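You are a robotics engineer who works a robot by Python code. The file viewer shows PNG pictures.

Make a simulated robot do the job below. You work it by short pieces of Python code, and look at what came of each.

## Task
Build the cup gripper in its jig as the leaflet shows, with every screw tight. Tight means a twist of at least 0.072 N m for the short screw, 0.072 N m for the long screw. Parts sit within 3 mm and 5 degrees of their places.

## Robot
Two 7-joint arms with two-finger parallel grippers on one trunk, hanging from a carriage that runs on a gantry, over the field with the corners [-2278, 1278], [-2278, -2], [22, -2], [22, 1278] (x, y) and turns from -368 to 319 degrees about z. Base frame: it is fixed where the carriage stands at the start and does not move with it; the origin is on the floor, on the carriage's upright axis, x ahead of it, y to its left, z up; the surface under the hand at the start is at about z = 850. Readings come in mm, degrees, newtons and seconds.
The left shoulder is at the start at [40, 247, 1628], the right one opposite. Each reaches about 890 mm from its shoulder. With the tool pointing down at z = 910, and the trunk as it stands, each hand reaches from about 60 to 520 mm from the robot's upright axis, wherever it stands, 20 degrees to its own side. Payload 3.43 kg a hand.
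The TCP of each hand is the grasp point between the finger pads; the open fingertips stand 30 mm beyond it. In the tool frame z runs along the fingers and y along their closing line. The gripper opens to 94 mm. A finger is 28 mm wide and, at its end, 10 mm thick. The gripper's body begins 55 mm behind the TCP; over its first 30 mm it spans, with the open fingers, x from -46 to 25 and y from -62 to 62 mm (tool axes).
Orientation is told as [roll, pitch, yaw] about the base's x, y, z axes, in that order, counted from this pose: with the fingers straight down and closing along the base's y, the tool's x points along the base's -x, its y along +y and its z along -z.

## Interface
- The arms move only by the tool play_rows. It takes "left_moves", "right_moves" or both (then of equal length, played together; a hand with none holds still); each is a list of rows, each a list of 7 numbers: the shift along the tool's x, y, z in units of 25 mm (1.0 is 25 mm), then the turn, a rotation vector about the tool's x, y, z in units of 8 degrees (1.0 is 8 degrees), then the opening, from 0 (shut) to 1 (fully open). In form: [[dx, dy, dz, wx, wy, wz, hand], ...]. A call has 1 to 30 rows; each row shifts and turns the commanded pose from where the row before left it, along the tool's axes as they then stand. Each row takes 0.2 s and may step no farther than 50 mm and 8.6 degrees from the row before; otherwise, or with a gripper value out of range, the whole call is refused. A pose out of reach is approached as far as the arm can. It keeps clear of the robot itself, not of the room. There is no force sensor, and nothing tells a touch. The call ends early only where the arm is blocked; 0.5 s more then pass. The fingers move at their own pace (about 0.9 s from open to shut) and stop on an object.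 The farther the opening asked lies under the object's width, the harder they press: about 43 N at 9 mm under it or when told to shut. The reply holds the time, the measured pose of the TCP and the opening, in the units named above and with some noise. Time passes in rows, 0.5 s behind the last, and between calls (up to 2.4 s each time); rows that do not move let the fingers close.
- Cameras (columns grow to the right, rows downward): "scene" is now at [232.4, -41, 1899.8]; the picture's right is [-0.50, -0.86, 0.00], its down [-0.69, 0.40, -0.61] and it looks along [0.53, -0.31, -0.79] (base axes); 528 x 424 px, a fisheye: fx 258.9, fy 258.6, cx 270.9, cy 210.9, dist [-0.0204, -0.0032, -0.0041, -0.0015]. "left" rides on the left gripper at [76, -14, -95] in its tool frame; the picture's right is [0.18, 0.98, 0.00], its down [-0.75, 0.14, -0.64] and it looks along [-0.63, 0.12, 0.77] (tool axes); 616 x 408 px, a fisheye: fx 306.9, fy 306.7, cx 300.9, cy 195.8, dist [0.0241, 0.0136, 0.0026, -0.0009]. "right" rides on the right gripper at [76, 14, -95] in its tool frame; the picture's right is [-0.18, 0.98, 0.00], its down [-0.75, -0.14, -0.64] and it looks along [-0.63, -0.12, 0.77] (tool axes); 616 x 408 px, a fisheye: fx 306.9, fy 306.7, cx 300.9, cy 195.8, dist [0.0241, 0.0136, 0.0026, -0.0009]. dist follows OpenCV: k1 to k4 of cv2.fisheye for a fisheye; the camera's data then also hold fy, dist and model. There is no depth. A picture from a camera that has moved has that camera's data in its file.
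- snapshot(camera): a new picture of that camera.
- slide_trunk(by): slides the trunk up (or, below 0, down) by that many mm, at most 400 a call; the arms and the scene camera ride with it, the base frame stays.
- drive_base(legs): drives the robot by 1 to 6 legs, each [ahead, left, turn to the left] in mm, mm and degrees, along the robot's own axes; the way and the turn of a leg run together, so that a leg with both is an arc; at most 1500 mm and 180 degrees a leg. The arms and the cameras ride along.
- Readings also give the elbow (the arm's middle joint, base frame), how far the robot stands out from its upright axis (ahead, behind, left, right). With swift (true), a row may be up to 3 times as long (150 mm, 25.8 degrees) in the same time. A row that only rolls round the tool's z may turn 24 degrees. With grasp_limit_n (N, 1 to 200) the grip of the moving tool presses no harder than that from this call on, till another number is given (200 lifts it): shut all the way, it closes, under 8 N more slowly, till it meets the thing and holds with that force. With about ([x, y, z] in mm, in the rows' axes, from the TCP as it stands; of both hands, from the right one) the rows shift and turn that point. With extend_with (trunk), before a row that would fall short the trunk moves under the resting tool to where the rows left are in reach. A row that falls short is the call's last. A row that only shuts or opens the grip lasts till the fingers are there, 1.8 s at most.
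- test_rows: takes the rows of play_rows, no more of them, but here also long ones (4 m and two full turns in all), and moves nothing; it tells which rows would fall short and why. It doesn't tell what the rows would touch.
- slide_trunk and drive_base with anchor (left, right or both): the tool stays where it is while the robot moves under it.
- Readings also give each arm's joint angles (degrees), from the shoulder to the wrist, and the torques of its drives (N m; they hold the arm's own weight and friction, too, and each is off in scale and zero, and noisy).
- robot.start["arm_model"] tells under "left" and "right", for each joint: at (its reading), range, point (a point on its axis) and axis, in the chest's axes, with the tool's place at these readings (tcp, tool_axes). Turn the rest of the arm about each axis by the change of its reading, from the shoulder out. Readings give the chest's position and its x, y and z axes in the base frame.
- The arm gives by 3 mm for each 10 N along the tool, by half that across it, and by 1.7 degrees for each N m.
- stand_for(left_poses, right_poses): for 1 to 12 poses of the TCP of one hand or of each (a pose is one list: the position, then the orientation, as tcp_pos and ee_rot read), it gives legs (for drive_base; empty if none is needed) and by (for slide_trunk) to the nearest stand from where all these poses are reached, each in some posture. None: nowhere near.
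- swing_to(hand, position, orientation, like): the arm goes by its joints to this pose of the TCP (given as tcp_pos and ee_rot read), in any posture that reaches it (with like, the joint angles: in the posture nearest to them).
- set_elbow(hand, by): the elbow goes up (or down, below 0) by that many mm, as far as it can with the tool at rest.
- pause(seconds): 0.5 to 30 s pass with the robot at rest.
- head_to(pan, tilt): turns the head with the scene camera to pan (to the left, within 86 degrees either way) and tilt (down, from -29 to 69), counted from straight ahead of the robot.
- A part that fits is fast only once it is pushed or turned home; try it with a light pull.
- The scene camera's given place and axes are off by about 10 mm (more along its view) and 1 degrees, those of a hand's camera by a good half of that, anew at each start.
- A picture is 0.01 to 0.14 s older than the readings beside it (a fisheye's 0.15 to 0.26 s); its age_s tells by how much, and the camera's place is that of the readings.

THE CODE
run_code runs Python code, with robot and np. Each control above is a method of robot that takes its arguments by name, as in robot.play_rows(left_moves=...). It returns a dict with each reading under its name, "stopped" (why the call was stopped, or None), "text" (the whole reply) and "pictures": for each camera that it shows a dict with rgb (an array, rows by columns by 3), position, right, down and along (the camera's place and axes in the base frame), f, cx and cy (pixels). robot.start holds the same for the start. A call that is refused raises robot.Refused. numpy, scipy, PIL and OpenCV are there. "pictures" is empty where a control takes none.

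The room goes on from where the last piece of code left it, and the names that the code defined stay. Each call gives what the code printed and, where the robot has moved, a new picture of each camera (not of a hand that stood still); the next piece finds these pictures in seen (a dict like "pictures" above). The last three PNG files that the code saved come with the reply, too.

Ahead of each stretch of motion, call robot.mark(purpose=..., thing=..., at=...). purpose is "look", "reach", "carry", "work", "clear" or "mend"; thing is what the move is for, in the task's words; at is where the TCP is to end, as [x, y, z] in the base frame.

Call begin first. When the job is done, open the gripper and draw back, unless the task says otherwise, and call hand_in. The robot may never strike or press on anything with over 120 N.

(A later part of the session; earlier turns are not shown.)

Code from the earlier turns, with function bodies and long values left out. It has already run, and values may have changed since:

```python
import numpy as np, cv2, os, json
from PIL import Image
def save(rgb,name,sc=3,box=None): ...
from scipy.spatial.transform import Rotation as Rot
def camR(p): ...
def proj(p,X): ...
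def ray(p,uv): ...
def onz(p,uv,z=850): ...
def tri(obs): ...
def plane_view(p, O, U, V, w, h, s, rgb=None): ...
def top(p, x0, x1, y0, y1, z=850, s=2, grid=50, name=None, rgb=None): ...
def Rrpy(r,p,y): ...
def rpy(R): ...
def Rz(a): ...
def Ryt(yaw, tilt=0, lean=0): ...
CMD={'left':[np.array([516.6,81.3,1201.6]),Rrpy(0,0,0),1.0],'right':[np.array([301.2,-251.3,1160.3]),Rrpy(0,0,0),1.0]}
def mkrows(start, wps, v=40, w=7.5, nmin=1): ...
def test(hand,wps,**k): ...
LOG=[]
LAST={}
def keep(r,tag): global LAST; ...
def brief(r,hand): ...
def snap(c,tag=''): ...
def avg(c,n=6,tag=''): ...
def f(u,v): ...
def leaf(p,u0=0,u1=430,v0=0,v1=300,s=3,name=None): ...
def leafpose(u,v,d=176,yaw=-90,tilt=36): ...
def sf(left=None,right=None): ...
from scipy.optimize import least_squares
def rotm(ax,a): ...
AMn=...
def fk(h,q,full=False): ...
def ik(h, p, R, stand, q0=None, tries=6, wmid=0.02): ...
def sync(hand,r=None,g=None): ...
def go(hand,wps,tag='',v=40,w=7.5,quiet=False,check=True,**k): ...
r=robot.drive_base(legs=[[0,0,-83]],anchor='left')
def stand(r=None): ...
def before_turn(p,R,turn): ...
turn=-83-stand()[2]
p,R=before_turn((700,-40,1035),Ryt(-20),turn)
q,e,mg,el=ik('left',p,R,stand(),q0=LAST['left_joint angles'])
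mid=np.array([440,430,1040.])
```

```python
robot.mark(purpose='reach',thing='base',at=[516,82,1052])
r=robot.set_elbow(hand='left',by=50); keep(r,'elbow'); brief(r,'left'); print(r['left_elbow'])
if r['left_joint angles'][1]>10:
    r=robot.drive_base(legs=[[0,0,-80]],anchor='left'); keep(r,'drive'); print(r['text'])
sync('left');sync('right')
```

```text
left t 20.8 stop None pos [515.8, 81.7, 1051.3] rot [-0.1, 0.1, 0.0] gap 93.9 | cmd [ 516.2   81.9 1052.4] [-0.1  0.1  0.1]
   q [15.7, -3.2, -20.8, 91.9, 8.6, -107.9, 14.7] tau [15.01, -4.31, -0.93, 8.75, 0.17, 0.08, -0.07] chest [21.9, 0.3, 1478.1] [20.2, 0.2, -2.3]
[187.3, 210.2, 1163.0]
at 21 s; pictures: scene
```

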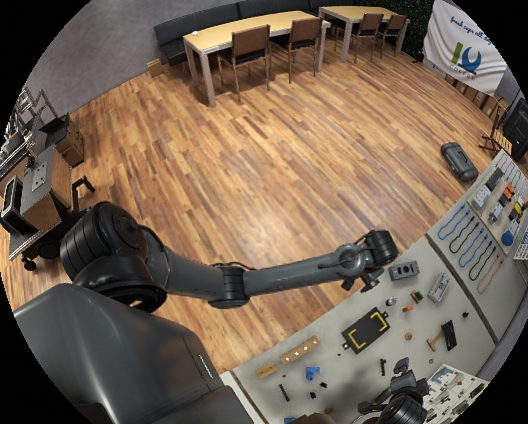

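```python
print(r['text'].split('\n')[-1])
def ik(h,p,R,stand,q0=None,tries=6,wmid=0.02,q2min=12,w0=0.0):
    Rb=Rz(stand[2]);o=np.array([stand[0],stand[1],stand[3]]);pc=Rb.T@(np.array(p,float)-o);Rc=Rb.T@R
    m=AMn[h];lo,hi=m['rng'].T.copy();lo[1]=q2min-8;mid=(lo+hi)/2;half=(hi-lo)/2;best=None;rs=np.random.RandomState(0)
    qq=np.array(q0 if q0 is not None else m['at'],float)
    def res(q):
        a,b=fk(h,q);return np.r_[a-pc,Rot.from_matrix(b@Rc.T).as_rotvec(degrees=True)*3,wmid*30*((q-mid)/half)**5,w0*(q-qq)]
    for k in range(tries):
        qi=qq.copy()
        if k>0: qi=qi+rs.randn(7)*np.array([20,20,30,20,20,20,90])
        s_=least_squares(res,np.clip(qi,lo+1,hi-1),bounds=(lo,hi),max_nfev=60)
        if best is None or s_.cost<best.cost: best=s_
        if best.cost<0.03: break
    q=best.x;P=fk(h,q,True)[2];el=Rb@P[3]+o
    return q,np.linalg.norm(best.fun[:6]),np.min(np.minimum(q-lo,hi-q)),el
T={'base':((760,-25,895),-23),'hous':((860,-180,895),15),'cover':((770,-370,882),-115),'jig':((508,-104,905),0),'jig180':((508,-104,905),-180),'jighi':((508,-104,990),0),'bear':((645,-388,882),-30),'pcb':((750,-135,905),0)}
for st in [(22,0,-50,1400),(22,0,-62,1400),(22,0,-75,1400),(22,0,-75,1330)]:
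    print(st)
    for k,(p,y) in T.items():
        q,e,mg,el=ik('left',p,Ryt(y),st,q0=[0,30,20,90,30,-90,0],tries=3); print('  %6s e%5.1f'%(k,e),q.round(0),el.round(0))
```

```text
head pan, tilt: [60.0, 60.0]
(22, 0, -50, 1400)
    base e  0.0 [ 23.  16.  33.  62. -20. -90.  10.] [ 419.   84. 1117.]
    hous e 43.9 [ 57.  20.  13.  10.  -0. -60.  41.] [ 511.   -8. 1253.]
   cover e 71.5 [ 58.   6.   4.  10.  -0. -54. -72.] [ 460.  -81. 1250.]
     jig e  0.0 [  -2.   13.  -12.  102.   59. -105.    5.] [ 305.  157. 1068.]
  jig180 e  0.0 [  -5.    7.   -3.  105.   36. -102. -161.] [ 270.  151. 1062.]
   jighi e  0.0 [  -3.    9.   -0.  117.   22. -115.   31.] [ 286.  152. 1064.]
    bear e 30.4 [ 55.   4. -14.  16. -28. -60.  51.] [ 439.  -89. 1233.]
     pcb e  0.0 [ 35.  19.  18.  46. -42. -83.  66.] [ 462.   47. 1159.]
(22, 0, -62, 1400)
    base e  0.0 [ 20.  18.  39.  64.  55. -91. -59.] [ 429.   24. 1111.]
    hous e 17.7 [ 52.  32.  23.  10.  -0. -65.  38.] [ 538.  -41. 1250.]
   cover e 39.0 [ 56.  17.  11.  10.  -0. -59. -74.] [ 486. -120. 1246.]
     jig e  0.0 [ -13.   13.    1.  110.   63. -105.    2.] [ 308.  154. 1072.]
  jig180 e  0.0 [ -14.    7.    8.  112.   46. -102. -169.] [ 275.  147. 1067.]
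   jighi e  0.0 [ -13.    8.   13.  124.   26. -115.   27.] [ 283.  148. 1068.]
    bear e  0.0 [ 50.  14.  -1.  22. -30. -70.  50.] [ 457. -122. 1213.]
     pcb e  0.0 [ 27.  16.  28.  59.  52. -90. -22.] [ 433.  -22. 1127.]
(22, 0, -75, 1400)
    base e  0.0 [  9.  21.  57.  70.  55. -94. -62.] [4.260e+02 1.000e+00 1.099e+03]
    hous e  0.0 [ 36.  41.  42.  21.  -0. -74.  34.] [ 541.  -69. 1217.]
   cover e 10.0 [ 51.  30.  22.  10.  -0. -65. -77.] [ 507. -162. 1243.]
     jig e  0.0 [ -23.    9.   16.  115.   71. -105.   -7.] [ 303.  139. 1081.]
  jig180 e  0.0 [ -23.   11.   15.  115.   75. -106.  171.] [ 312.  142. 1083.]
   jighi e  0.0 [ -25.    6.   26.  130.   40. -115.   16.] [ 290.  149. 1084.]
    bear e  0.0 [ 30.  21.  21.  48. -45. -81.  60.] [ 447. -116. 1146.]
     pcb e  0.0 [ 15.  20.  43.  68.  54. -95. -26.] [ 429.  -36. 1105.]
(22, 0, -75, 1330)
    base e  0.0 [   3.   19.   61.   86.   23. -106.  -33.] [ 412.   28. 1021.]
    hous e  0.0 [ 36.  36.  41.  38.  35. -87.   3.] [ 524.  -87. 1134.]
   cover e  0.0 [ 45.  31.  24.  31. -20. -83. -58.] [ 504. -141. 1147.]
     jig e  0.0 [ -27.   15.   18.  127.   58. -115.    9.] [ 331.  169. 1028.]
  jig180 e  0.0 [ -27.   12.   20.  127.   53. -114. -169.] [ 316.  163. 1023.]
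   jighi e 27.1 [ -26.    4.   29.  141.   29. -115.   25.] [ 276.  155. 1016.]
    bear e  0.0 [ 32.  15.  12.  60.  52. -97. -25.] [ 412. -143. 1070.]
     pcb e  0.0 [   9.   20.   47.   84.   22. -107.    3.] [ 422.   -9. 1027.]
at 21 s; pictures: none, as the robot has not moved
```

```python
robot.mark(purpose='reach',thing='base',at=[480,-200,1052])
r=robot.drive_base(legs=[[0,0,-33]]); keep(r,'drive'); print(r['text'].split('\n')[-1],stand())
r=robot.head_to(pan=15,tilt=62); keep(r,'head')
sync('left');sync('right'); brief(r,'left')
A1=avg('left',6,'jig1'); S3=avg('scene',4,'jig1')
top(A1,400,950,-450,50,s=3,name='a.png');
```

```text
head pan, tilt: [60.0, 60.0] (21.6, 0.1, -35.303226118879806, 1478.1)
left t 24.2 stop None pos [478.5, -204.1, 1051.1] rot [-0.1, 0.0, -33.2] gap 93.9 | cmd [ 478.5 -204.1 1051.1] [ -0.1   0.  -33.2]
   q [15.7, -3.2, -20.8, 91.9, 8.6, -107.9, 14.7] tau [15.12, -4.34, -0.7, 8.85, 0.12, 0.05, -0.1] chest [21.9, 0.3, 1478.1] [18.6, 1.2, -35.1]
at 24 s; pictures: scene, right, left, a.png
```

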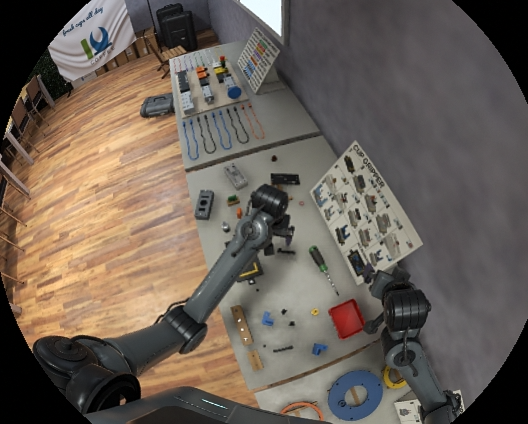

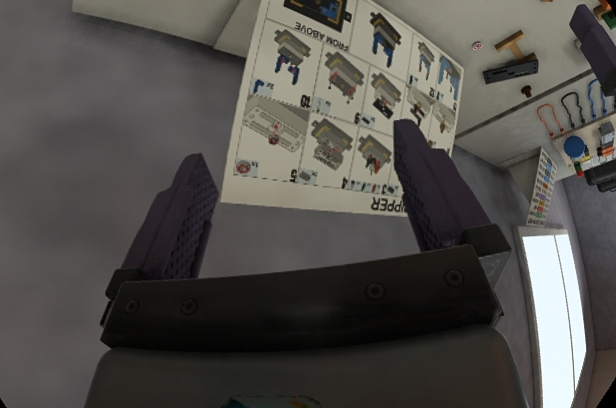

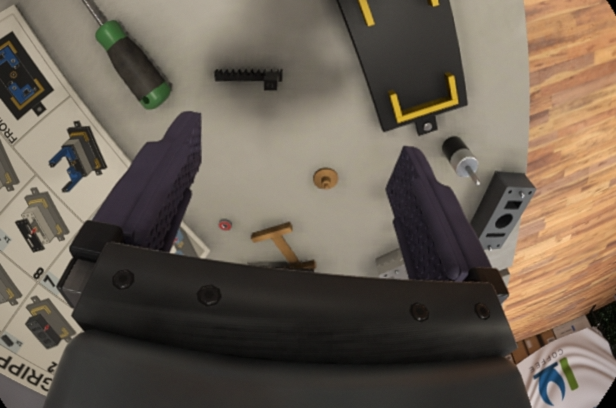

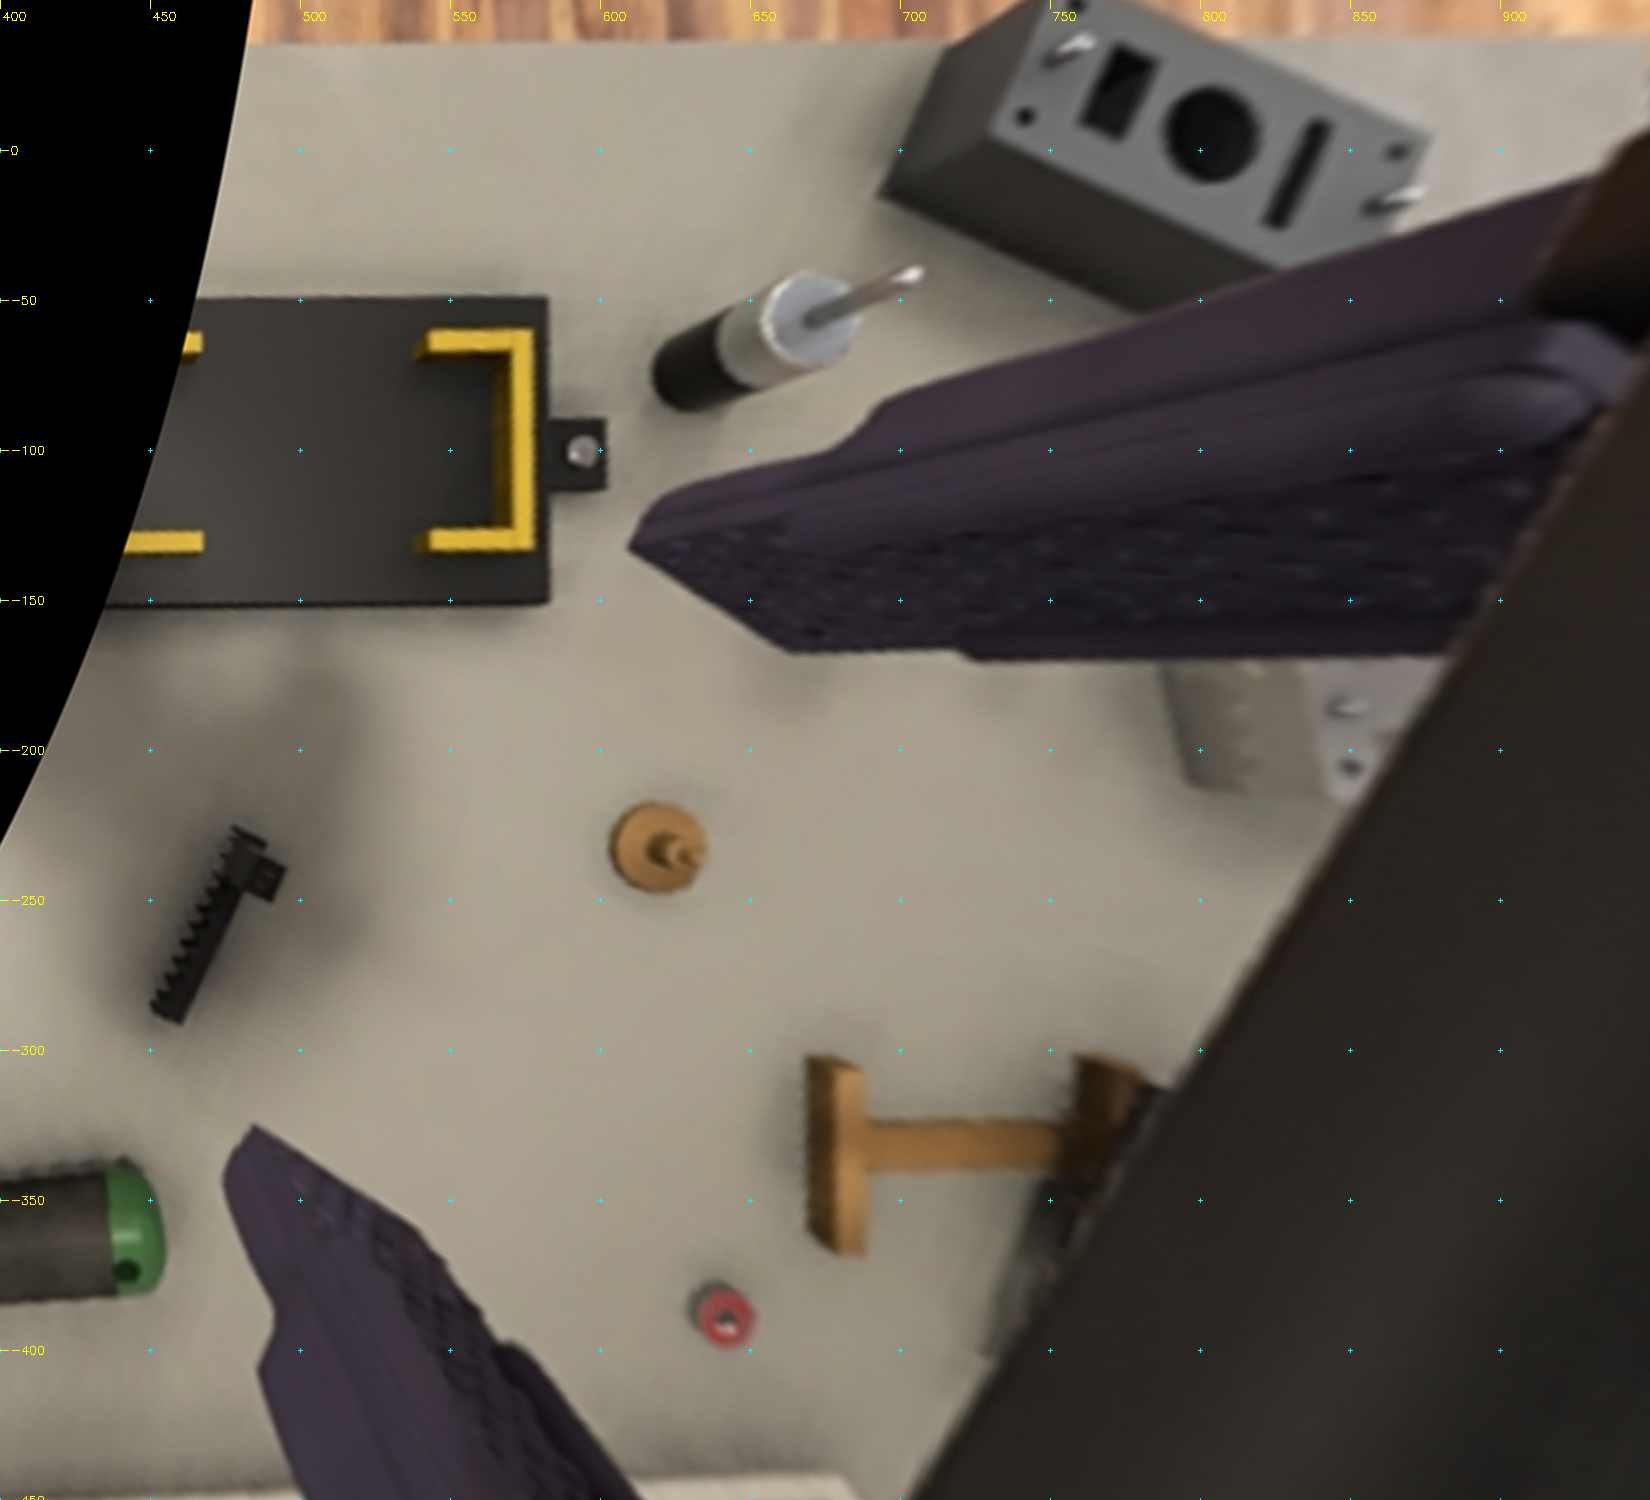

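```python
seen_t=set()
for tag,c,p,r in LOG:
    if c=='scene' or not r.get(c+'_tcp_pos'): continue
    if (c,r['time_s']) in seen_t: continue
    seen_t.add((c,r['time_s']))
    Rt=Rrpy(*r[c+'_ee_rot']);t=np.array(r[c+'_tcp_pos']);st=stand(r)
    a,b=fk(c,r[c+'_joint angles']);A=np.array(r['chest axes']).T;a=A@a+r['chest position'];b=A@b
    print(tag,c,r['time_s'],'cam in tool',(Rt.T@(p['position']-t)).round(1),'along',(Rt.T@p['along']).round(4),'right',(Rt.T@p['right']).round(4),'| fk-tcp',(a-t).round(1),'cam in fk',(b.T@(p['position']-a)).round(1),(b.T@p['along']).round(4))
```

```text
start right 0.0 cam in tool [ 77.1  14.5 -93.6] along [-0.6309 -0.117   0.7669] right [-1.825e-01  9.832e-01 -2.000e-04] | fk-tcp [-0.2 -0.7  1.5] cam in fk [ 77.   15.2 -92.1] [-0.6311 -0.1174  0.7667]
start left 0.0 cam in tool [ 77.4 -15.  -95.2] along [-0.6319  0.1183  0.7659] right [ 1.839e-01  9.829e-01 -2.000e-04] | fk-tcp [-0.9  0.3  0.8] cam in fk [ 76.6 -15.2 -94.4] [-0.6326  0.1174  0.7654]
leaf1 right 3.1 cam in tool [ 77.7  14.  -95.1] along [-0.629  -0.119   0.7682] right [-0.1836  0.983   0.002 ] | fk-tcp [-0.6  1.1  0.9] cam in fk [ 77.6  14.6 -93.6] [-0.6305 -0.119   0.767 ]
leaf2 right 4.4 cam in tool [ 78.1  12.6 -96.4] along [-0.6302 -0.1186  0.7673] right [-1.838e-01  9.829e-01  9.000e-04] | fk-tcp [-0.8  1.1  1.3] cam in fk [ 78.   13.5 -94.6] [-0.6309 -0.1189  0.7667]
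leaf3 right 9.0 cam in tool [ 79.   14.2 -95. ] along [-0.6298 -0.1156  0.7681] right [-0.1825  0.9832 -0.0018] | fk-tcp [ 0.1 -0.3 -0.4] cam in fk [ 79.1  14.3 -95.3] [-0.6314 -0.1177  0.7665]
leaf4 right 10.4 cam in tool [ 77.2  15.1 -94.5] along [-0.6309 -0.1171  0.767 ] right [-0.1842  0.9829 -0.0016] | fk-tcp [ 0.8 -0.4 -0.4] cam in fk [ 77.2  14.3 -95.1] [-0.6305 -0.1172  0.7673]
park right 12.5 cam in tool [ 76.7  16.7 -94.4] along [-0.631  -0.1191  0.7665] right [-0.184   0.983   0.0013] | fk-tcp [ 0.5  0.1 -0.1] cam in fk [ 77.   16.1 -94.7] [-0.631  -0.1176  0.7667]
park right 15.5 cam in tool [ 77.7  17.  -95. ] along [-0.632  -0.1168  0.7661] right [-0.1848  0.9828 -0.0026] | fk-tcp [ 0.5  0.6 -0.4] cam in fk [ 77.6  16.4 -95.7] [-0.6306 -0.1175  0.7671]
park2 right 19.4 cam in tool [ 78.4  15.5 -93.7] along [-0.6333 -0.1206  0.7644] right [-0.1836  0.983   0.0029] | fk-tcp [-0.  -0.7 -0.7] cam in fk [ 78.   16.  -94.4] [-0.6333 -0.1192  0.7646]
jig1 left 24.2 cam in tool [ 77.5 -15.5 -94.5] along [-0.6307  0.1177  0.767 ] right [ 1.826e-01  9.832e-01 -9.000e-04] | fk-tcp [1.6 0.2 0. ] cam in fk [ 78.7 -16.4 -94.4] [-0.6308  0.1172  0.767 ]
at 24 s; pictures: none, as the robot has not moved
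```

```python
def trunk(by,anchor=None,tag='trunk'):
    r=robot.slide_trunk(by=by,anchor=anchor) if anchor else robot.slide_trunk(by=by)
    keep(r,tag)
    if r['stopped'] or 'cut short' in r: print('TRUNK',r['stopped'],r.get('cut short'))
    for h in('left','right'):
        if anchor not in(h,'both'): sync(h)
    return r
robot.mark(purpose='reach',thing='base',at=[758,-22,900])
go('left',[((650,-55,1105),Ryt(-23),1)],'b0')
r=trunk(-110); brief(r,'left'); brief(r,'right')
B1=avg('left',6,'b1')
top(B1,580,900,-230,60,s=4,z=880,name='a.png');
```

```text
Traceback (most recent call last):
  File "code25", line 10, in <module>
    go('left',[((650,-55,1105),Ryt(-23),1)],'b0')
    ~~^^^^^^^^^^^^^^^^^^^^^^^^^^^^^^^^^^^^^^^^^^^
  File "code16", line 14, in go
    raise RuntimeError(t)
RuntimeError: left hand would fall short: row 4, 5, 6 (row 4: the arm would meet the robot's body; short by 39.0 mm and 2.0 degrees; another posture of the arm reaches the last pose; with extend_with the robot looks for a place from which the rows are in reach)
at 24 s; pictures: scene
```

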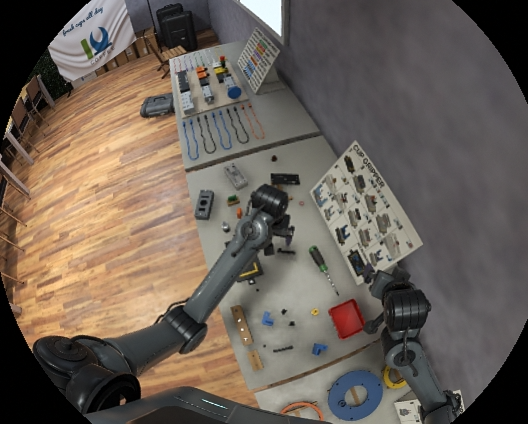

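```python
def swing(hand,p,R,like=None,tag='swing'):
    k=dict(hand=hand,position=[float(x) for x in p],orientation=[float(x) for x in rpy(R)])
    if like is not None: k['like']=[float(x) for x in like]
    r=robot.swing_to(**k); keep(r,tag); CMD[hand]=[np.array(p,float),R,CMD[hand][2]]; brief(r,hand); print('   elbow',r[hand+'_elbow']); return r
p=(650,-55,1105);R=Ryt(-23)
q,e,mg,el=ik('left',p,R,stand(),q0=[25,25,-10,85,40,-100,0],tries=1,q2min=26,w0=0.003); print(q.round(0),e,el)
if e<1:
    swing('left',p,R,q)
    r=trunk(-110); brief(r,'left'); brief(r,'right')
    B1=avg('left',6,'b1')
    top(B1,580,900,-230,60,s=4,z=880,name='a.png');
```

```text
[  27.   18.  -20.   87.   56. -115.  -29.] 15.022485804276018 [ 391.60308736  156.16985046 1200.05740899]
at 24 s; pictures: none, as the robot has not moved
```

```python
p=(665,-55,1072);R=Ryt(-23,4)
q,e,mg,el=ik('left',p,R,stand(),q0=[25,25,-10,85,40,-100,0],tries=1,q2min=26,w0=0.003); print(q.round(0),e,el)
if e<1:
    swing('left',p,R,q)
    r=trunk(-70); brief(r,'left'); brief(r,'right')
    B1=avg('left',6,'b1')
    top(B1,580,900,-230,60,s=4,z=880,name='a.png');
```

```text
[  32.   18.  -27.   74.   81. -115.  -51.] 5.533773814379225 [ 410.28615711  138.97339587 1216.13262658]
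at 24 s; pictures: none, as the robot has not moved
```

```python
p=(665,-55,1072);R=Ryt(-23,4)
for m in (22,20,18,16):
    q,e,mg,el=ik('left',p,R,stand(),q0=[25,15,-10,80,20,-100,0],tries=1,q2min=m,w0=0.003); print(m,q.round(0),round(e,1),el.round(0))
    if e<0.5 and q[5]>-112: break
if e<1:
    swing('left',p,R,q)
    r=trunk(-70); brief(r,'left'); brief(r,'right')
    B1=avg('left',6,'b1')
    top(B1,580,900,-230,60,s=4,z=880,name='a.png');
```

```text
22 [  29.   14.  -17.   77.   67. -110.  -43.] 0.0 [ 391.  130. 1203.]
Traceback (most recent call last):
  File "code28", line 7, in <module>
    swing('left',p,R,q)
    ~~~~~^^^^^^^^^^^^^^
  File "code26", line 5, in swing
    r=robot.swing_to(**k); keep(r,tag); CMD[hand]=[np.array(p,float),R,CMD[hand][2]]; brief(r,hand); print('   elbow',r[hand+'_elbow']); return r
Refused: it found no way there; nothing moved
at 24 s; pictures: scene
```

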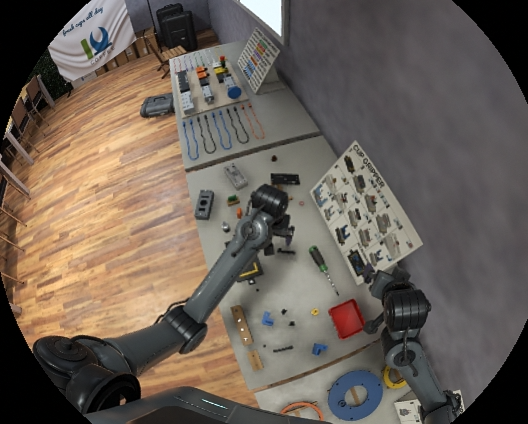

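```python
def tst(hand,wps,**k):
    rows,e=mkrows(CMD[hand],wps,**k); t=robot.test_rows(**{hand+'_moves':rows[:30]})['text']; return len(rows),t.replace('; with extend_with the robot looks for a place from which the rows are in reach','')[:260]
for wps in ([((665,-55,1040),Ryt(-23),1)],[((665,-55,1000),Ryt(-23),1)],[((665,-55,1040),Ryt(-23,15),1)],[((650,-250,1050),Ryt(-33),1)],[((650,-250,1030),Ryt(-33),1),((665,-55,1020),Ryt(-23),1)],[((480,-50,1000),Ryt(-33),1)],[((480,-50,950),Ryt(-33),1)],[((665,-55,1040),Ryt(-113),1)]):
    print([w[0] for w in wps],rpy(wps[-1][1]).round(0),tst('left',wps))
```

```text
[(665, -55, 1040)] [  0.   0. -23.] (6, 'every row is in reach')
[(665, -55, 1000)] [  0.   0. -23.] (7, 'every row is in reach')
[(665, -55, 1040)] [ -0. -15. -23.] (6, 'every row is in reach')
[(650, -250, 1050)] [  0.   0. -33.] (5, 'every row is in reach')
[(650, -250, 1030), (665, -55, 1020)] [  0.   0. -23.] (10, 'every row is in reach')
[(480, -50, 1000)] [  0.   0. -33.] (5, 'every row is in reach')
[(480, -50, 950)] [  0.   0. -33.] (5, 'every row is in reach')
[(665, -55, 1040)] [   0.    0. -113.] (11, "left hand would fall short: row 2, 3, 4, 5, 6, 7, 8, 9, 10, 11 (row 2: the arm would meet the robot's body; short by 11.0 mm and 4.0 degrees; another posture of the arm reaches the last pose)")
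at 24 s; pictures: scene
```

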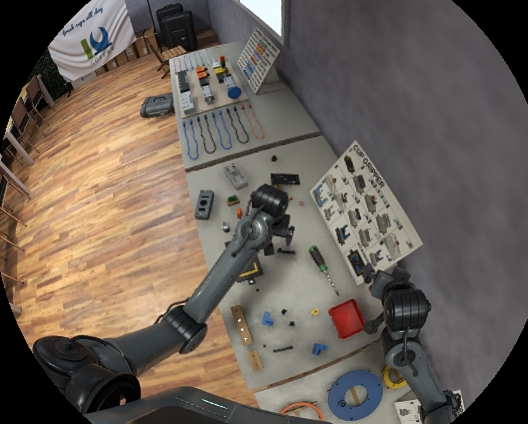

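```python
robot.mark(purpose='reach',thing='base',at=[758,-22,900])
go('left',[((655,-62,1015),Ryt(-23),1)],'b1')
B1=avg('left',6,'b1')
top(B1,580,900,-230,60,s=4,z=880,name='a.png');
```

```text
left t 25.9 stop None pos [656.5, -61.8, 1017.0] rot [0.1, 0.0, -22.9] gap 93.9 | cmd [ 655.  -62. 1015.] [  0.   0. -23.]
   q [22.1, 3.1, 6.3, 77.4, 2.7, -99.6, 2.6] tau [17.19, 2.66, -1.02, 9.44, 0.29, 0.15, -0.01] chest [21.6, 0.2, 1477.9] [18.5, 1.2, -35.1]
at 26 s; pictures: scene, left, a.png
```

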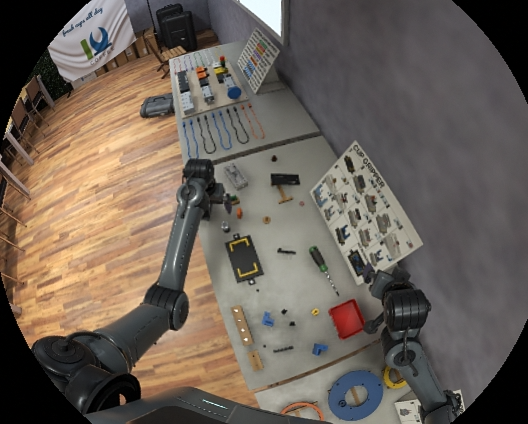

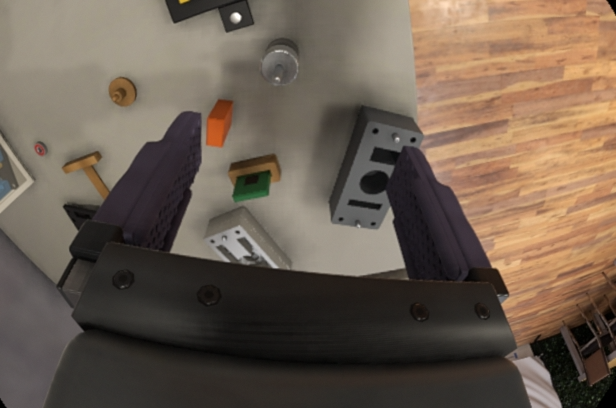

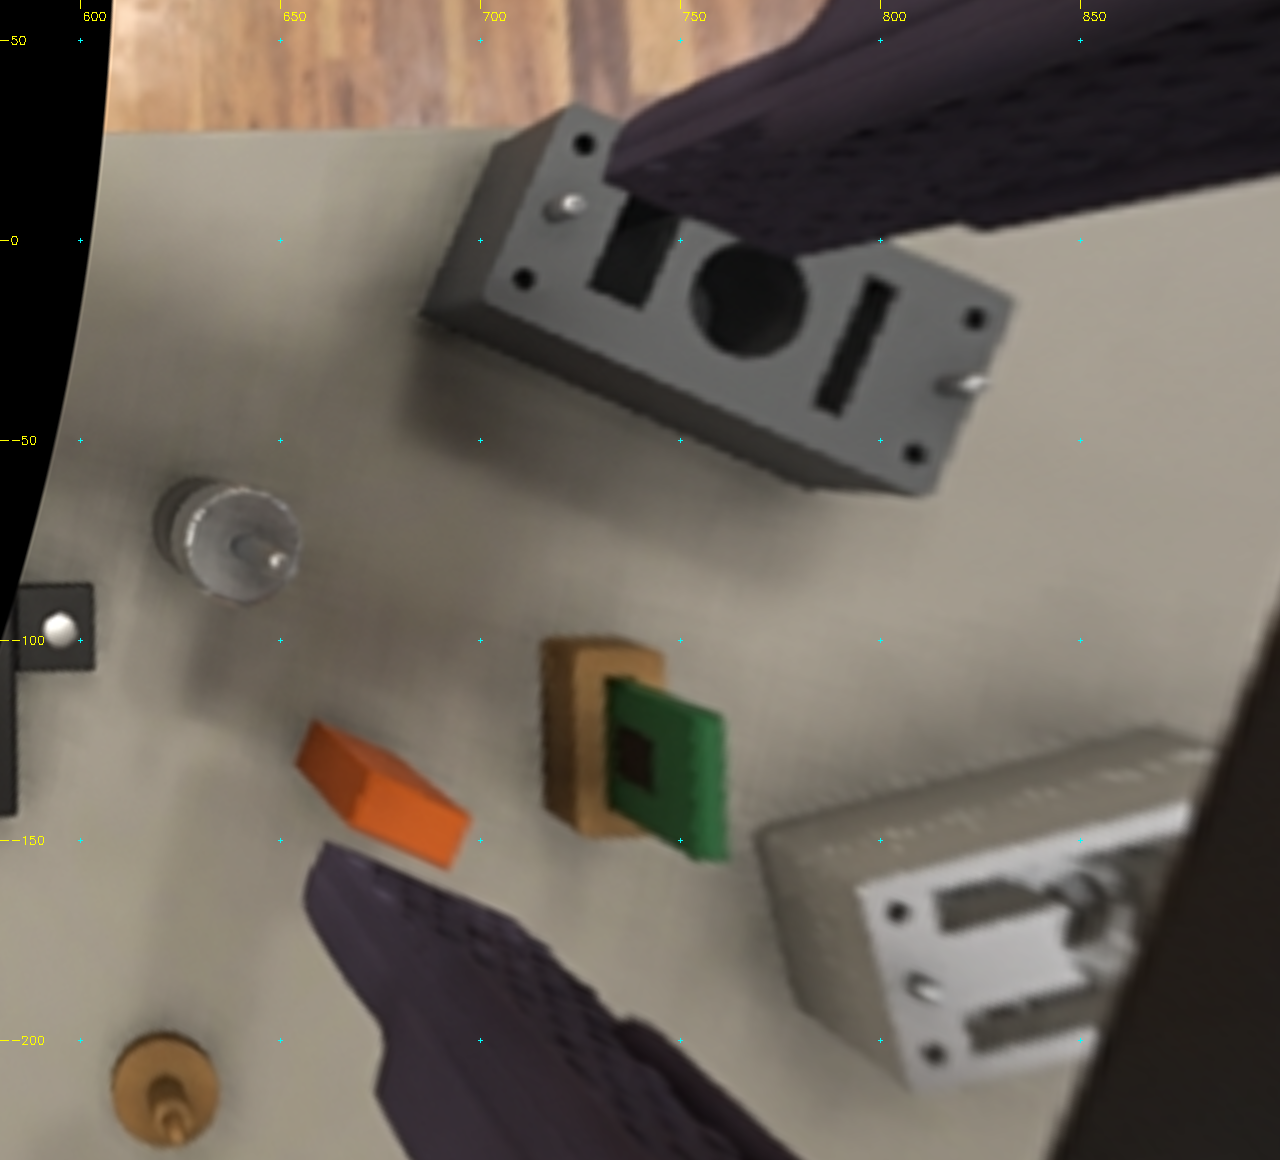

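```python
def tv(p,x0,y1,z,s): return lambda u,v:(p,proj(p,[x0+u/s,y1-v/s,z]))
a=tv(A1,400,50,850,3); b=tv(B1,580,60,880,4)
for n,o in dict(c1=[a(990,133),b(483,300)],c2=[a(1435,135),b(1015,300)],h1=[a(1024,117),b(524,278)],h2=[a(1397,152),b(976,318)],mh=[a(1211,134),b(748,298)],bot=[a(880,195),b(421,315)],pin=[a(1088,42),b(575,203)],pin2=[a(1418,193),b(980,382)],
   mtop=[a(812,320),b(242,545)],mshaft=[a(915,272),b(277,559)],bolt=[a(583,451),b(59,629)],tab=[a(606,419),b(93,584)],plate=[a(549,602),b(16,815)],hc=[a(1327,797),b(912,1090)],hh=[a(1351,767),b(934,1054)],hb=[a(1192,785),b(800,1005)],stand=[a(658,847),b(165,1089)]).items():
    X,e=tri(o); print(n,X.round(1),e)
for z in (850,): print(onz(*b(421,315),z),onz(*a(880,195),z))
```

```text
c1 [699.6 -13.4 879.3] [array([-0.9,  1.3]), array([ 1.5, -1.9])]
c2 [830.5 -14.4 881.3] [array([-0.3,  0.9]), array([ 0.6, -1.2])]
h1 [710.4  -8.  878.6] [array([-0.8,  1.1]), array([ 1.3, -1.6])]
h2 [822.5 -18.5 879.4] [array([-0.4,  1.1]), array([ 0.8, -1.5])]
mh [765.8 -13.4 879.6] [array([-0.5,  1. ]), array([ 1. , -1.5])]
bot [700.3 -13.2 844.4] [array([-0.8,  1.1]), array([ 1.3, -1.5])]
pin [717.8   8.2 888. ] [array([-0.5,  0.7]), array([ 0.9, -1.1])]
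pin2 [815.3 -35.1 887.6] [array([-0.3,  0.9]), array([ 0.6, -1.2])]
mtop [636.7 -73.6 889.6] [array([-0.9,  1.4]), array([ 1.4, -2. ])]
mshaft [636.3 -72.8 919.1] [array([-0.7,  1.2]), array([ 1.3, -1.9])]
bolt [ 595.4 -102.   850.8] [array([-1. ,  1.6]), array([ 1.5, -2.1])]
tab [605.5 -90.2 847. ] [array([-0.9,  1.4]), array([ 1.4, -1.9])]
plate [ 583.  -152.8  853.5] [array([-1.1,  2.1]), array([ 1.7, -2.7])]
hc [ 809.7 -213.6  875. ] [array([-0.3,  1.7]), array([ 0.7, -2.1])]
hh [ 814.6 -204.   876.2] [array([-0.3,  1.4]), array([ 0.6, -1.8])]
hb [ 811.5 -213.8  841.5] [array([-0.3,  1.1]), array([ 0.5, -1.4])]
stand [ 626.  -235.4  844.3] [array([-0.8,  2. ]), array([ 1.2, -2.4])]
[699.07354098 -15.24855286 850.        ] [693.32262335 -14.99825247 850.        ]
at 26 s; pictures: none, as the robot has not moved
```

```python
CMD['left'][0]=CMD['left'][0]+np.array([0.9,0.2,1.5])
go('left',[((742,-4.5,985),Ryt(-24.6),1)],'b2')
B2=avg('left',6,'b2')
top(B2,680,850,-90,60,s=7,z=881,grid=10,name='a.png');
```

```text
left t 27.0 stop None pos [742.1, -3.2, 984.0] rot [0.0, -0.1, -24.7] gap 93.9 | cmd [742.   -4.5 985. ] [  0.    0.  -24.6]
   q [32.8, 9.5, 14.4, 54.6, -1.6, -88.5, -4.9] tau [19.83, 4.38, -1.57, 9.22, 0.27, 0.21, 0.04] chest [21.8, 0.2, 1477.9] [18.5, 1.2, -35.1]
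at 27 s; pictures: scene, left, a.png
```

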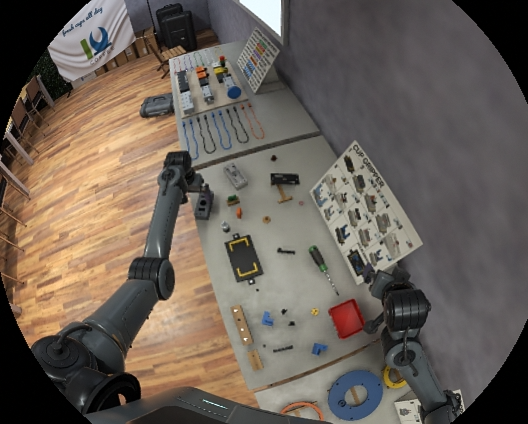

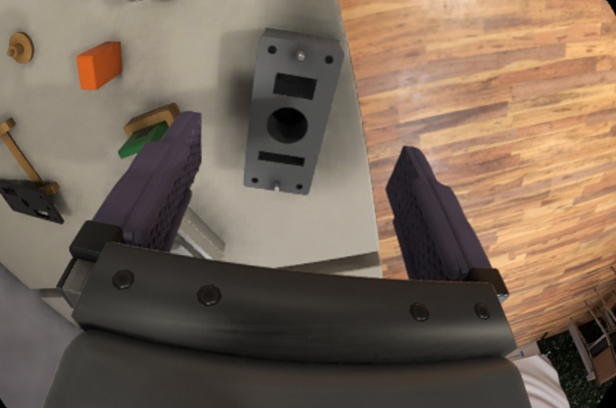

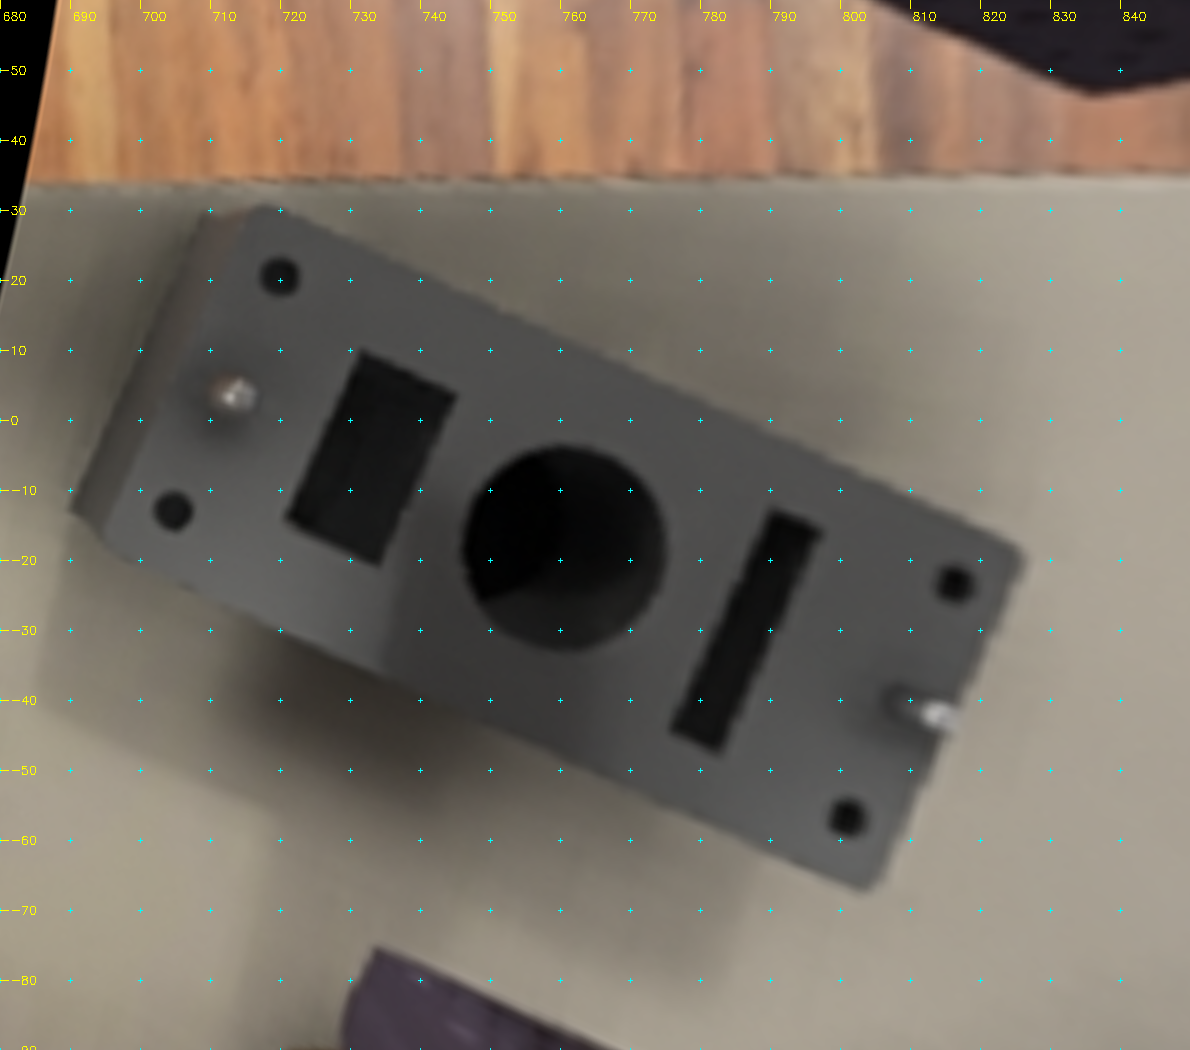

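```python
src=r'''
from scipy.optimize import least_squares
from scipy.ndimage import map_coordinates, gaussian_filter
from scipy.sparse import lil_matrix
PAR={}
def _on(al,ri):
    al=np.array(al)/np.linalg.norm(al); ri=np.array(ri)-al*np.dot(ri,al); ri/=np.linalg.norm(ri); return np.stack([ri,np.cross(al,ri),al],1)
CR0={'left':_on([-0.6312,0.1178,0.7666],[0.1835,0.983,0]),'right':_on([-0.6312,-0.1178,0.7666],[-0.1835,0.983,0])}
CT0={'left':np.array([77.6,-15.,-94.8]),'right':np.array([77.6,15.,-94.8])}
def rv(v): 
    v=np.radians(np.asarray(v,float)); a=np.linalg.norm(v)
    return np.eye(3) if a<1e-12 else rotm(v/a,a)
def g6(n,P=None):
    P=PAR if P is None else P
    return np.array([P.get(n+'.'+k,0.) for k in('x','y','z')]),np.array([P.get(n+'.'+k,0.) for k in('a','b','c')])
def s6(n,t,r=(0,0,0)):
    for k,v in zip('xyzabc',list(t)+list(r)): PAR[n+'.'+k]=float(v)
def opose(n,P=None):
    t,r=g6(n,P); return t,Rz(r[2])@rv([r[0],r[1],0])
def setpose(n,t,R):
    z=R[:,2]; c=np.degrees(np.arctan2(R[1,0]-R[0,1],R[0,0]+R[1,1])); w=Rot.from_matrix(Rz(-c)@R).as_rotvec(degrees=True); s6(n,t,(w[0],w[1],c))
PID=[0]
def prep(p,cam,r):
    if 'id' in p: return p
    PID[0]+=1; p['id']='p%d'%PID[0]; p['cam']=cam
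    if cam=='scene': return p
    R1=Rrpy(*r[cam+'_ee_rot']); t1=np.array(r[cam+'_tcp_pos'],float)
    u,_,v=np.linalg.svd(camR(p)); R2=u@v@CR0[cam].T
    R=R1@rv(Rot.from_matrix(R1.T@R2).as_rotvec(degrees=True)*0.5)
    t2=p['position']-R@CT0[cam]
    p['T']=(0.6*t1+0.4*t2,R); p['gap']=r[cam+'_finger_gap']; return p
def tool(p,P=None):
    t,r=g6(p['id'],P); return p['T'][0]+t,rv(r)@p['T'][1]
def cal(p,P=None,frame='world'):
    cam=p['cam']; ct,cr=g6(cam,P); q=dict(p)
    if cam=='scene':
        t,r=g6(p['id'],P); M=rv(r)@camR(p)@rv(cr); q['position']=p['position']+t+camR(p)@ct
    else:
        t,R=tool(p,P) if frame=='world' else (np.zeros(3),np.eye(3))
        M=R@CR0[cam]@rv(cr); q['position']=t+R@(CT0[cam]+ct)
    q['right'],q['down'],q['along']=M.T
    k=1+(PAR if P is None else P).get(cam+'.f',0.)/100; q['f']=p['f']*k; q['fy']=p['fy']*k
    return q
def seg(a,b,c=None,faces=None,n=None,m=0.08):
    a=np.array(a,float);b=np.array(b,float);n=n or 10
    t=np.linspace(m,1-m,n)[:,None];P=a+(b-a)*t;T=np.tile((b-a)/max(1e-9,np.linalg.norm(b-a)),(n,1))
    v=np.ones(n,bool)
    if faces is not None and c is not None:
        d=c-P; d/=np.linalg.norm(d,axis=1)[:,None]; v=(d@np.array(faces,float).T>0.08).any(1)
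    return P,T,v
def circ(ce,r,n=16,c=None,side=0,ax=2):
    a=np.arange(n)*2*np.pi/n;N=np.stack([np.cos(a),np.sin(a),0*a],1);T=np.stack([-np.sin(a),np.cos(a),0*a],1)
    if ax==0: N=N[:,[2,0,1]];T=T[:,[2,0,1]]
    P=np.array(ce,float)+r*N;v=np.ones(n,bool)
    if side: d=c-P; v=side*np.sum(d*N,1)/np.linalg.norm(d,axis=1)>0.05
    return P,T,v
def rect(x0,x1,y0,y1,z,nx=6,ny=6,m=0.12):
    return [seg((x0,y0,z),(x1,y0,z),n=nx,m=m),seg((x0,y1,z),(x1,y1,z),n=nx,m=m),seg((x0,y0,z),(x0,y1,z),n=ny,m=m),seg((x1,y0,z),(x1,y1,z),n=ny,m=m)]
def box(x0,x1,y0,y1,z0,z1,c,nx=12,ny=8,nz=5,topf=True,bot=True,m=0.08):
    E=[]
    for y,s in((y0,-1),(y1,1)):
        if topf: E.append(seg((x0,y,z1),(x1,y,z1),c,[(0,s,0),(0,0,1)],nx,m))
        if bot: E.append(seg((x0,y,z0),(x1,y,z0),c,[(0,s,0),(0,0,-1)],nx,m))
    for x,s in((x0,-1),(x1,1)):
        if topf: E.append(seg((x,y0,z1),(x,y1,z1),c,[(s,0,0),(0,0,1)],ny,m))
        if bot: E.append(seg((x,y0,z0),(x,y1,z0),c,[(s,0,0),(0,0,-1)],ny,m))
        if nz:
            for y,u in((y0,-1),(y1,1)): E.append(seg((x,y,z0),(x,y,z1),c,[(s,0,0),(0,u,0)],nz,0.15))
    return E
def cyl(x,y,r,z0,z1,c,n=6):
    d=np.array([c[0]-x,c[1]-y]);L=max(np.linalg.norm(d),r*1.001);a0=np.arctan2(d[1],d[0]);da=np.arccos(r/L);E=[]
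    for a in(a0+da,a0-da):
        px,py=x+r*np.cos(a),y+r*np.sin(a);P,T,v=seg((px,py,z0),(px,py,z1),n=n,m=0.12);E.append((P,T,v&(L>1.5*r)))
    return E
def gmask(p,marg=2):
    m=np.zeros(p['rgb'].shape[:2],np.uint8)
    if p['cam']=='scene': return m
    q=cal(p,frame='tool');g=p['gap']/2
    for s in(-1,1):
        for (xh,t,z0,z1) in((13,9,5,30),(14.5,19,-50,13)):
            X=np.array([[x,s*y,z] for x in(-xh,0,xh) for y in(g,g+t) for z in np.linspace(z0,z1,5)])
            cv2.fillConvexPoly(m,cv2.convexHull(np.round(proj(q,X)).astype(np.int32)),1)
    poly=np.array([(0,408),(55,275),(72,220),(122,228),(122,240),(300,268),(468,280),(470,266),(502,266),(560,408)],np.int32)
    if p['cam']=='right': poly=np.array([(50,408),(102,268),(145,266),(146,277),(300,266),(462,243),(462,224),(505,222),(518,250),(616,408)],np.int32)
    cv2.fillPoly(m,[poly],1)
    return cv2.dilate(m,np.ones((2*marg+1,2*marg+1),np.uint8))
def geom(p,ob,P,q=None):
    # ob=(pose name, model function, frame)
    name,fn,frame=ob[:3]; q=cal(p,P,'tool' if frame==p['cam'] else 'world')
    t,R=opose(name,P)
    if frame not in('world',p['cam']):
        if isinstance(frame,dict): t0,R0_=tool(frame,P)
        else: t0,R0_=opose(frame,P)
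        t=t0+R0_@t;R=R0_@R
    E=fn(P,R.T@(q['position']-t))
    X=np.vstack([e[0] for e in E])@R.T+t;T=np.vstack([e[1] for e in E])@R.T;v=np.concatenate([e[2] for e in E])
    return q,X,T,v
def assoc(p,ob,P,rng,thr=2.5):
    q,X,T,v=geom(p,ob,P);uv=proj(q,X);d=proj(q,X+0.2*T)-uv;L=np.linalg.norm(d,axis=1);d/=np.maximum(L,1e-9)[:,None];n=np.stack([-d[:,1],d[:,0]],1)
    H,W=p['rgb'].shape[:2];v=v&(uv[:,0]>2)&(uv[:,0]<W-3)&(uv[:,1]>1.5)&(uv[:,1]<H-3)&(L>0.02)
    if 'mask' not in p: p['mask']=gmask(p)
    i=np.where(v)[0]
    if not getattr(ob[1],'nomask',False): i=i[p['mask'][np.round(uv[i,1]).astype(int),np.round(uv[i,0]).astype(int)]==0]
    if len(i)==0: return i,uv[i],n[i],np.zeros(0)
    if 'lin' not in p: p['lin']=p['rgb'].astype(np.float32)
    s=np.arange(-rng-1,rng+1.01,0.25);S=uv[i,None,None]+s[None,:,None,None]*n[i,None,None]+np.array([-1,0,1.])[None,None,:,None]*d[i,None,None]
    I=np.stack([map_coordinates(p['lin'][...,k],[S[...,1],S[...,0]],order=1,mode='nearest').mean(2) for k in range(3)],-1)
    G=np.linalg.norm(gaussian_filter(I,(0,2.2,0),order=(0,1,0),mode='nearest'),axis=2)*4/1.73
    pk=np.zeros_like(G,bool);pk[:,4:-4]=(G[:,4:-4]>=G[:,3:-5])&(G[:,4:-4]>G[:,5:-3])
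    sc=np.where(pk,np.sqrt(G)*np.exp(-0.5*(s/(0.7*rng))**2),0);k=sc.argmax(1);r_=np.arange(len(i));k=np.clip(k,1,len(s)-2)
    g0,g1,g2=G[r_,k-1],G[r_,k],G[r_,k+1];off=s[k]+0.25*np.clip(0.5*(g0-g2)/np.minimum(g0-2*g1+g2,-1e-9),-1,1)
    ok=(sc.max(1)>0)&(g1>thr);w=np.minimum(1,g1/8)
    return i[ok],(uv[i]+off[:,None]*n[i])[ok],n[i][ok],w[ok]
def pprior(p,st=0.5,sr=0.08): return {p['id']+'.'+k:(0.,s) for k,s in zip('xyzabc',[st]*3+[sr]*3)}
def fit(items,free,rngs=(5,3,2,1.5),pts=(),extra=None,show=True,sig=0.8,thr=2.5):
    # items: list of (picture,[objects]); free: {name: sigma or (mean,sigma)}; pts: (picture, uv, pose name, local xyz or fn)
    names=list(free);mu=np.array([free[n][0] if isinstance(free[n],tuple) else PAR.get(n,0.) for n in names]);sg=np.array([free[n][1] if isinstance(free[n],tuple) else free[n] for n in names],float)
    x=np.array([PAR.get(n,0.) for n in names],float);P=dict(PAR)
    class Tr(dict):
        def __getitem__(s,k): s.used.add(k); return dict.__getitem__(s,k)
        def get(s,k,d=None): s.used.add(k); return dict.get(s,k,d)
    for rng in rngs:
        P.update(zip(names,x));blocks=[]
        for p,obs in items:
            for ob in obs:
                i,uv,n,w=assoc(p,ob,P,rng,thr)
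                if len(i):
                    def f(P,p=p,ob=ob,i=i,uv=uv,n=n,w=w):
                        q,X,T,v=geom(p,ob,P);return np.sum((proj(q,X[i])-uv)*n,1)*w/sig
                    blocks.append((f,max(0.35,rng/6)/sig,p['id']+':'+ob[0]))
        for p,uv,nm,loc in pts:
            def f(P,p=p,uv=uv,nm=nm,loc=loc):
                t,R=opose(nm,P);return (proj(cal(p,P),t+R@np.array(loc(P) if callable(loc) else loc,float))-uv)/0.4
            blocks.append((f,3,p['id']+':'+nm))
        if extra: blocks.append((extra,1e3,'extra'))
        dep=[]
        for f,_,_ in blocks:
            T_=Tr(P);T_.used=set();f(T_);dep.append([j for j,n in enumerate(names) if n in T_.used])
        for it in range(3):
            P.update(zip(names,x));A=np.diag(1/sg**2);b=(mu-x)/sg**2;st=[]
            for (f,c,nm),dj in zip(blocks,dep):
                r=f(P);J=np.zeros((len(r),len(dj)))
                for k,j in enumerate(dj):
                    P[names[j]]+=1e-3;J[:,k]=(f(P)-r)/1e-3;P[names[j]]-=1e-3
                w=1/(1+(r/c)**2) if it or rng<3 else 1/(1+(r/c/3)**2)
                A[np.ix_(dj,dj)]+=J.T@(J*w[:,None]);b[dj]-=J.T@(w*r);st.append((nm,len(r),float(np.median(np.abs(r))*sig)))
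            x=x+np.linalg.solve(A,b)
    PAR.update(zip(names,map(float,x)));sd=np.sqrt(np.diag(np.linalg.inv(A)))
    if show:
        print(' '.join('%s n%d %.2f;'%s_ for s_ in st))
        out={}
        for n,v,e in zip(names,x,sd):
            g=n.split('.')[0];out.setdefault(g,[]).append(('%.2f'%v if g[0]=='p' and g[1:].isdigit() else '%s=%.2f(%.2f)'%(n.split('.')[1],v,e)))
        for g,l in out.items(): print(' ',g,' '.join(l))
    return dict(zip(names,zip(x,sd)))
def over(p,obs,name=None,sc=5,box_=None,gam=1.0,pad=18,dots=True):
    U=[]
    for ob in obs:
        q,X,T,v=geom(p,ob,PAR);U.append(proj(q,X[v]))
    U=np.vstack(U);H,W=p['rgb'].shape[:2]
    if box_ is None: box_=(int(max(0,U[:,0].min()-pad)),int(max(0,U[:,1].min()-pad)),int(min(W,U[:,0].max()+pad)),int(min(H,U[:,1].max()+pad)))
    x0,y0,x1,y1=box_;im=(255*(p['rgb'][y0:y1,x0:x1]/255.)**gam).astype(np.uint8);im=cv2.resize(im,None,fx=sc,fy=sc,interpolation=cv2.INTER_CUBIC)
    if dots:
        for u in U: cv2.circle(im,(int(round(((u[0]-x0+.5)*sc-.5)*4)),int(round(((u[1]-y0+.5)*sc-.5)*4))),5,(255,0,0),-1,cv2.LINE_AA,2)
    if name: Image.fromarray(im).save(name)
    return im
def tile(ims,name):
    H=max(i.shape[0] for i in ims);Image.fromarray(np.hstack([np.pad(i,((0,H-i.shape[0]),(0,4),(0,0))) for i in ims])).save(name)
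def fr(n,keys,s): return {n+'.'+k:s for k in (keys.split() if ' ' in keys else keys)}
def avg(c,n=6,tag=''):
    ps=[robot.snapshot(camera=c)['pictures'][c] for i in range(n)]
    p=dict(ps[0]); p['rgb']=np.clip(np.mean([q['rgb'].astype(np.float32) for q in ps],0)+.5,0,255).astype(np.uint8)
    r={k:v for k,v in LAST.items() if k not in('pictures','text')}
    LOG.append((tag,c,p,r)); return prep(p,c,r)
'''
open('fitlib.py','w').write(src); exec(src)
for tag,c,p,r in LOG:
    if c+'_tcp_pos' in r or c=='scene': prep(p,c,r)
PAR.update({'B.L':60,'B.W':27,'B.H':32,'B.hx':53,'B.hy':18.5,'B.hr':2.7,'B.mr':14.5,'B.bx':30.5,'B.bw':7.6,'B.bl':13,'B.px':-28,'B.pw':3.9,'B.pl':17.3})
def m_base(P,c,outer=True,inner=True):
    # origin: centre of the top face, +x toward the battery pocket
    E=[]
    if outer: E+=box(-P['B.L'],P['B.L'],-P['B.W'],P['B.W'],-P['B.H'],0,c,nx=20,ny=10,nz=0)
    for sx in(-1,1):
        for sy in(-1,1): E.append(circ((sx*P['B.hx'],sy*P['B.hy'],0),P['B.hr'],10))
    if inner:
        E.append(circ((0,0,0),P['B.mr'],28))
        E+=rect(P['B.bx']-P['B.bw'],P['B.bx']+P['B.bw'],-P['B.bl'],P['B.bl'],0,4,7)+rect(P['B.px']-P['B.pw'],P['B.px']+P['B.pw'],-P['B.pl'],P['B.pl'],0,2,8,0.25)
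    return E
s6('base0',(761,-16,881),(0,0,180-24.6))
OB0=('base0',m_base,'world')
for p in (A1,B1,B2):
    fit([(p,[OB0])],pprior(p,4,0.02),rngs=(9,6,4,2))
tile([over(p,[OB0],sc=5) for p in (A1,B1,B2)],'a.png')
```

```text
p14:base0 n167 0.19;
  p14 2.72 -0.77 -2.88 -0.00 -0.00 -0.00
p16:base0 n173 0.30;
  p16 -1.66 -0.96 -4.89 0.00 0.00 -0.00
p17:base0 n171 0.26;
  p17 1.71 2.21 -2.30 -0.00 -0.00 0.00
at 27 s; pictures: a.png
```

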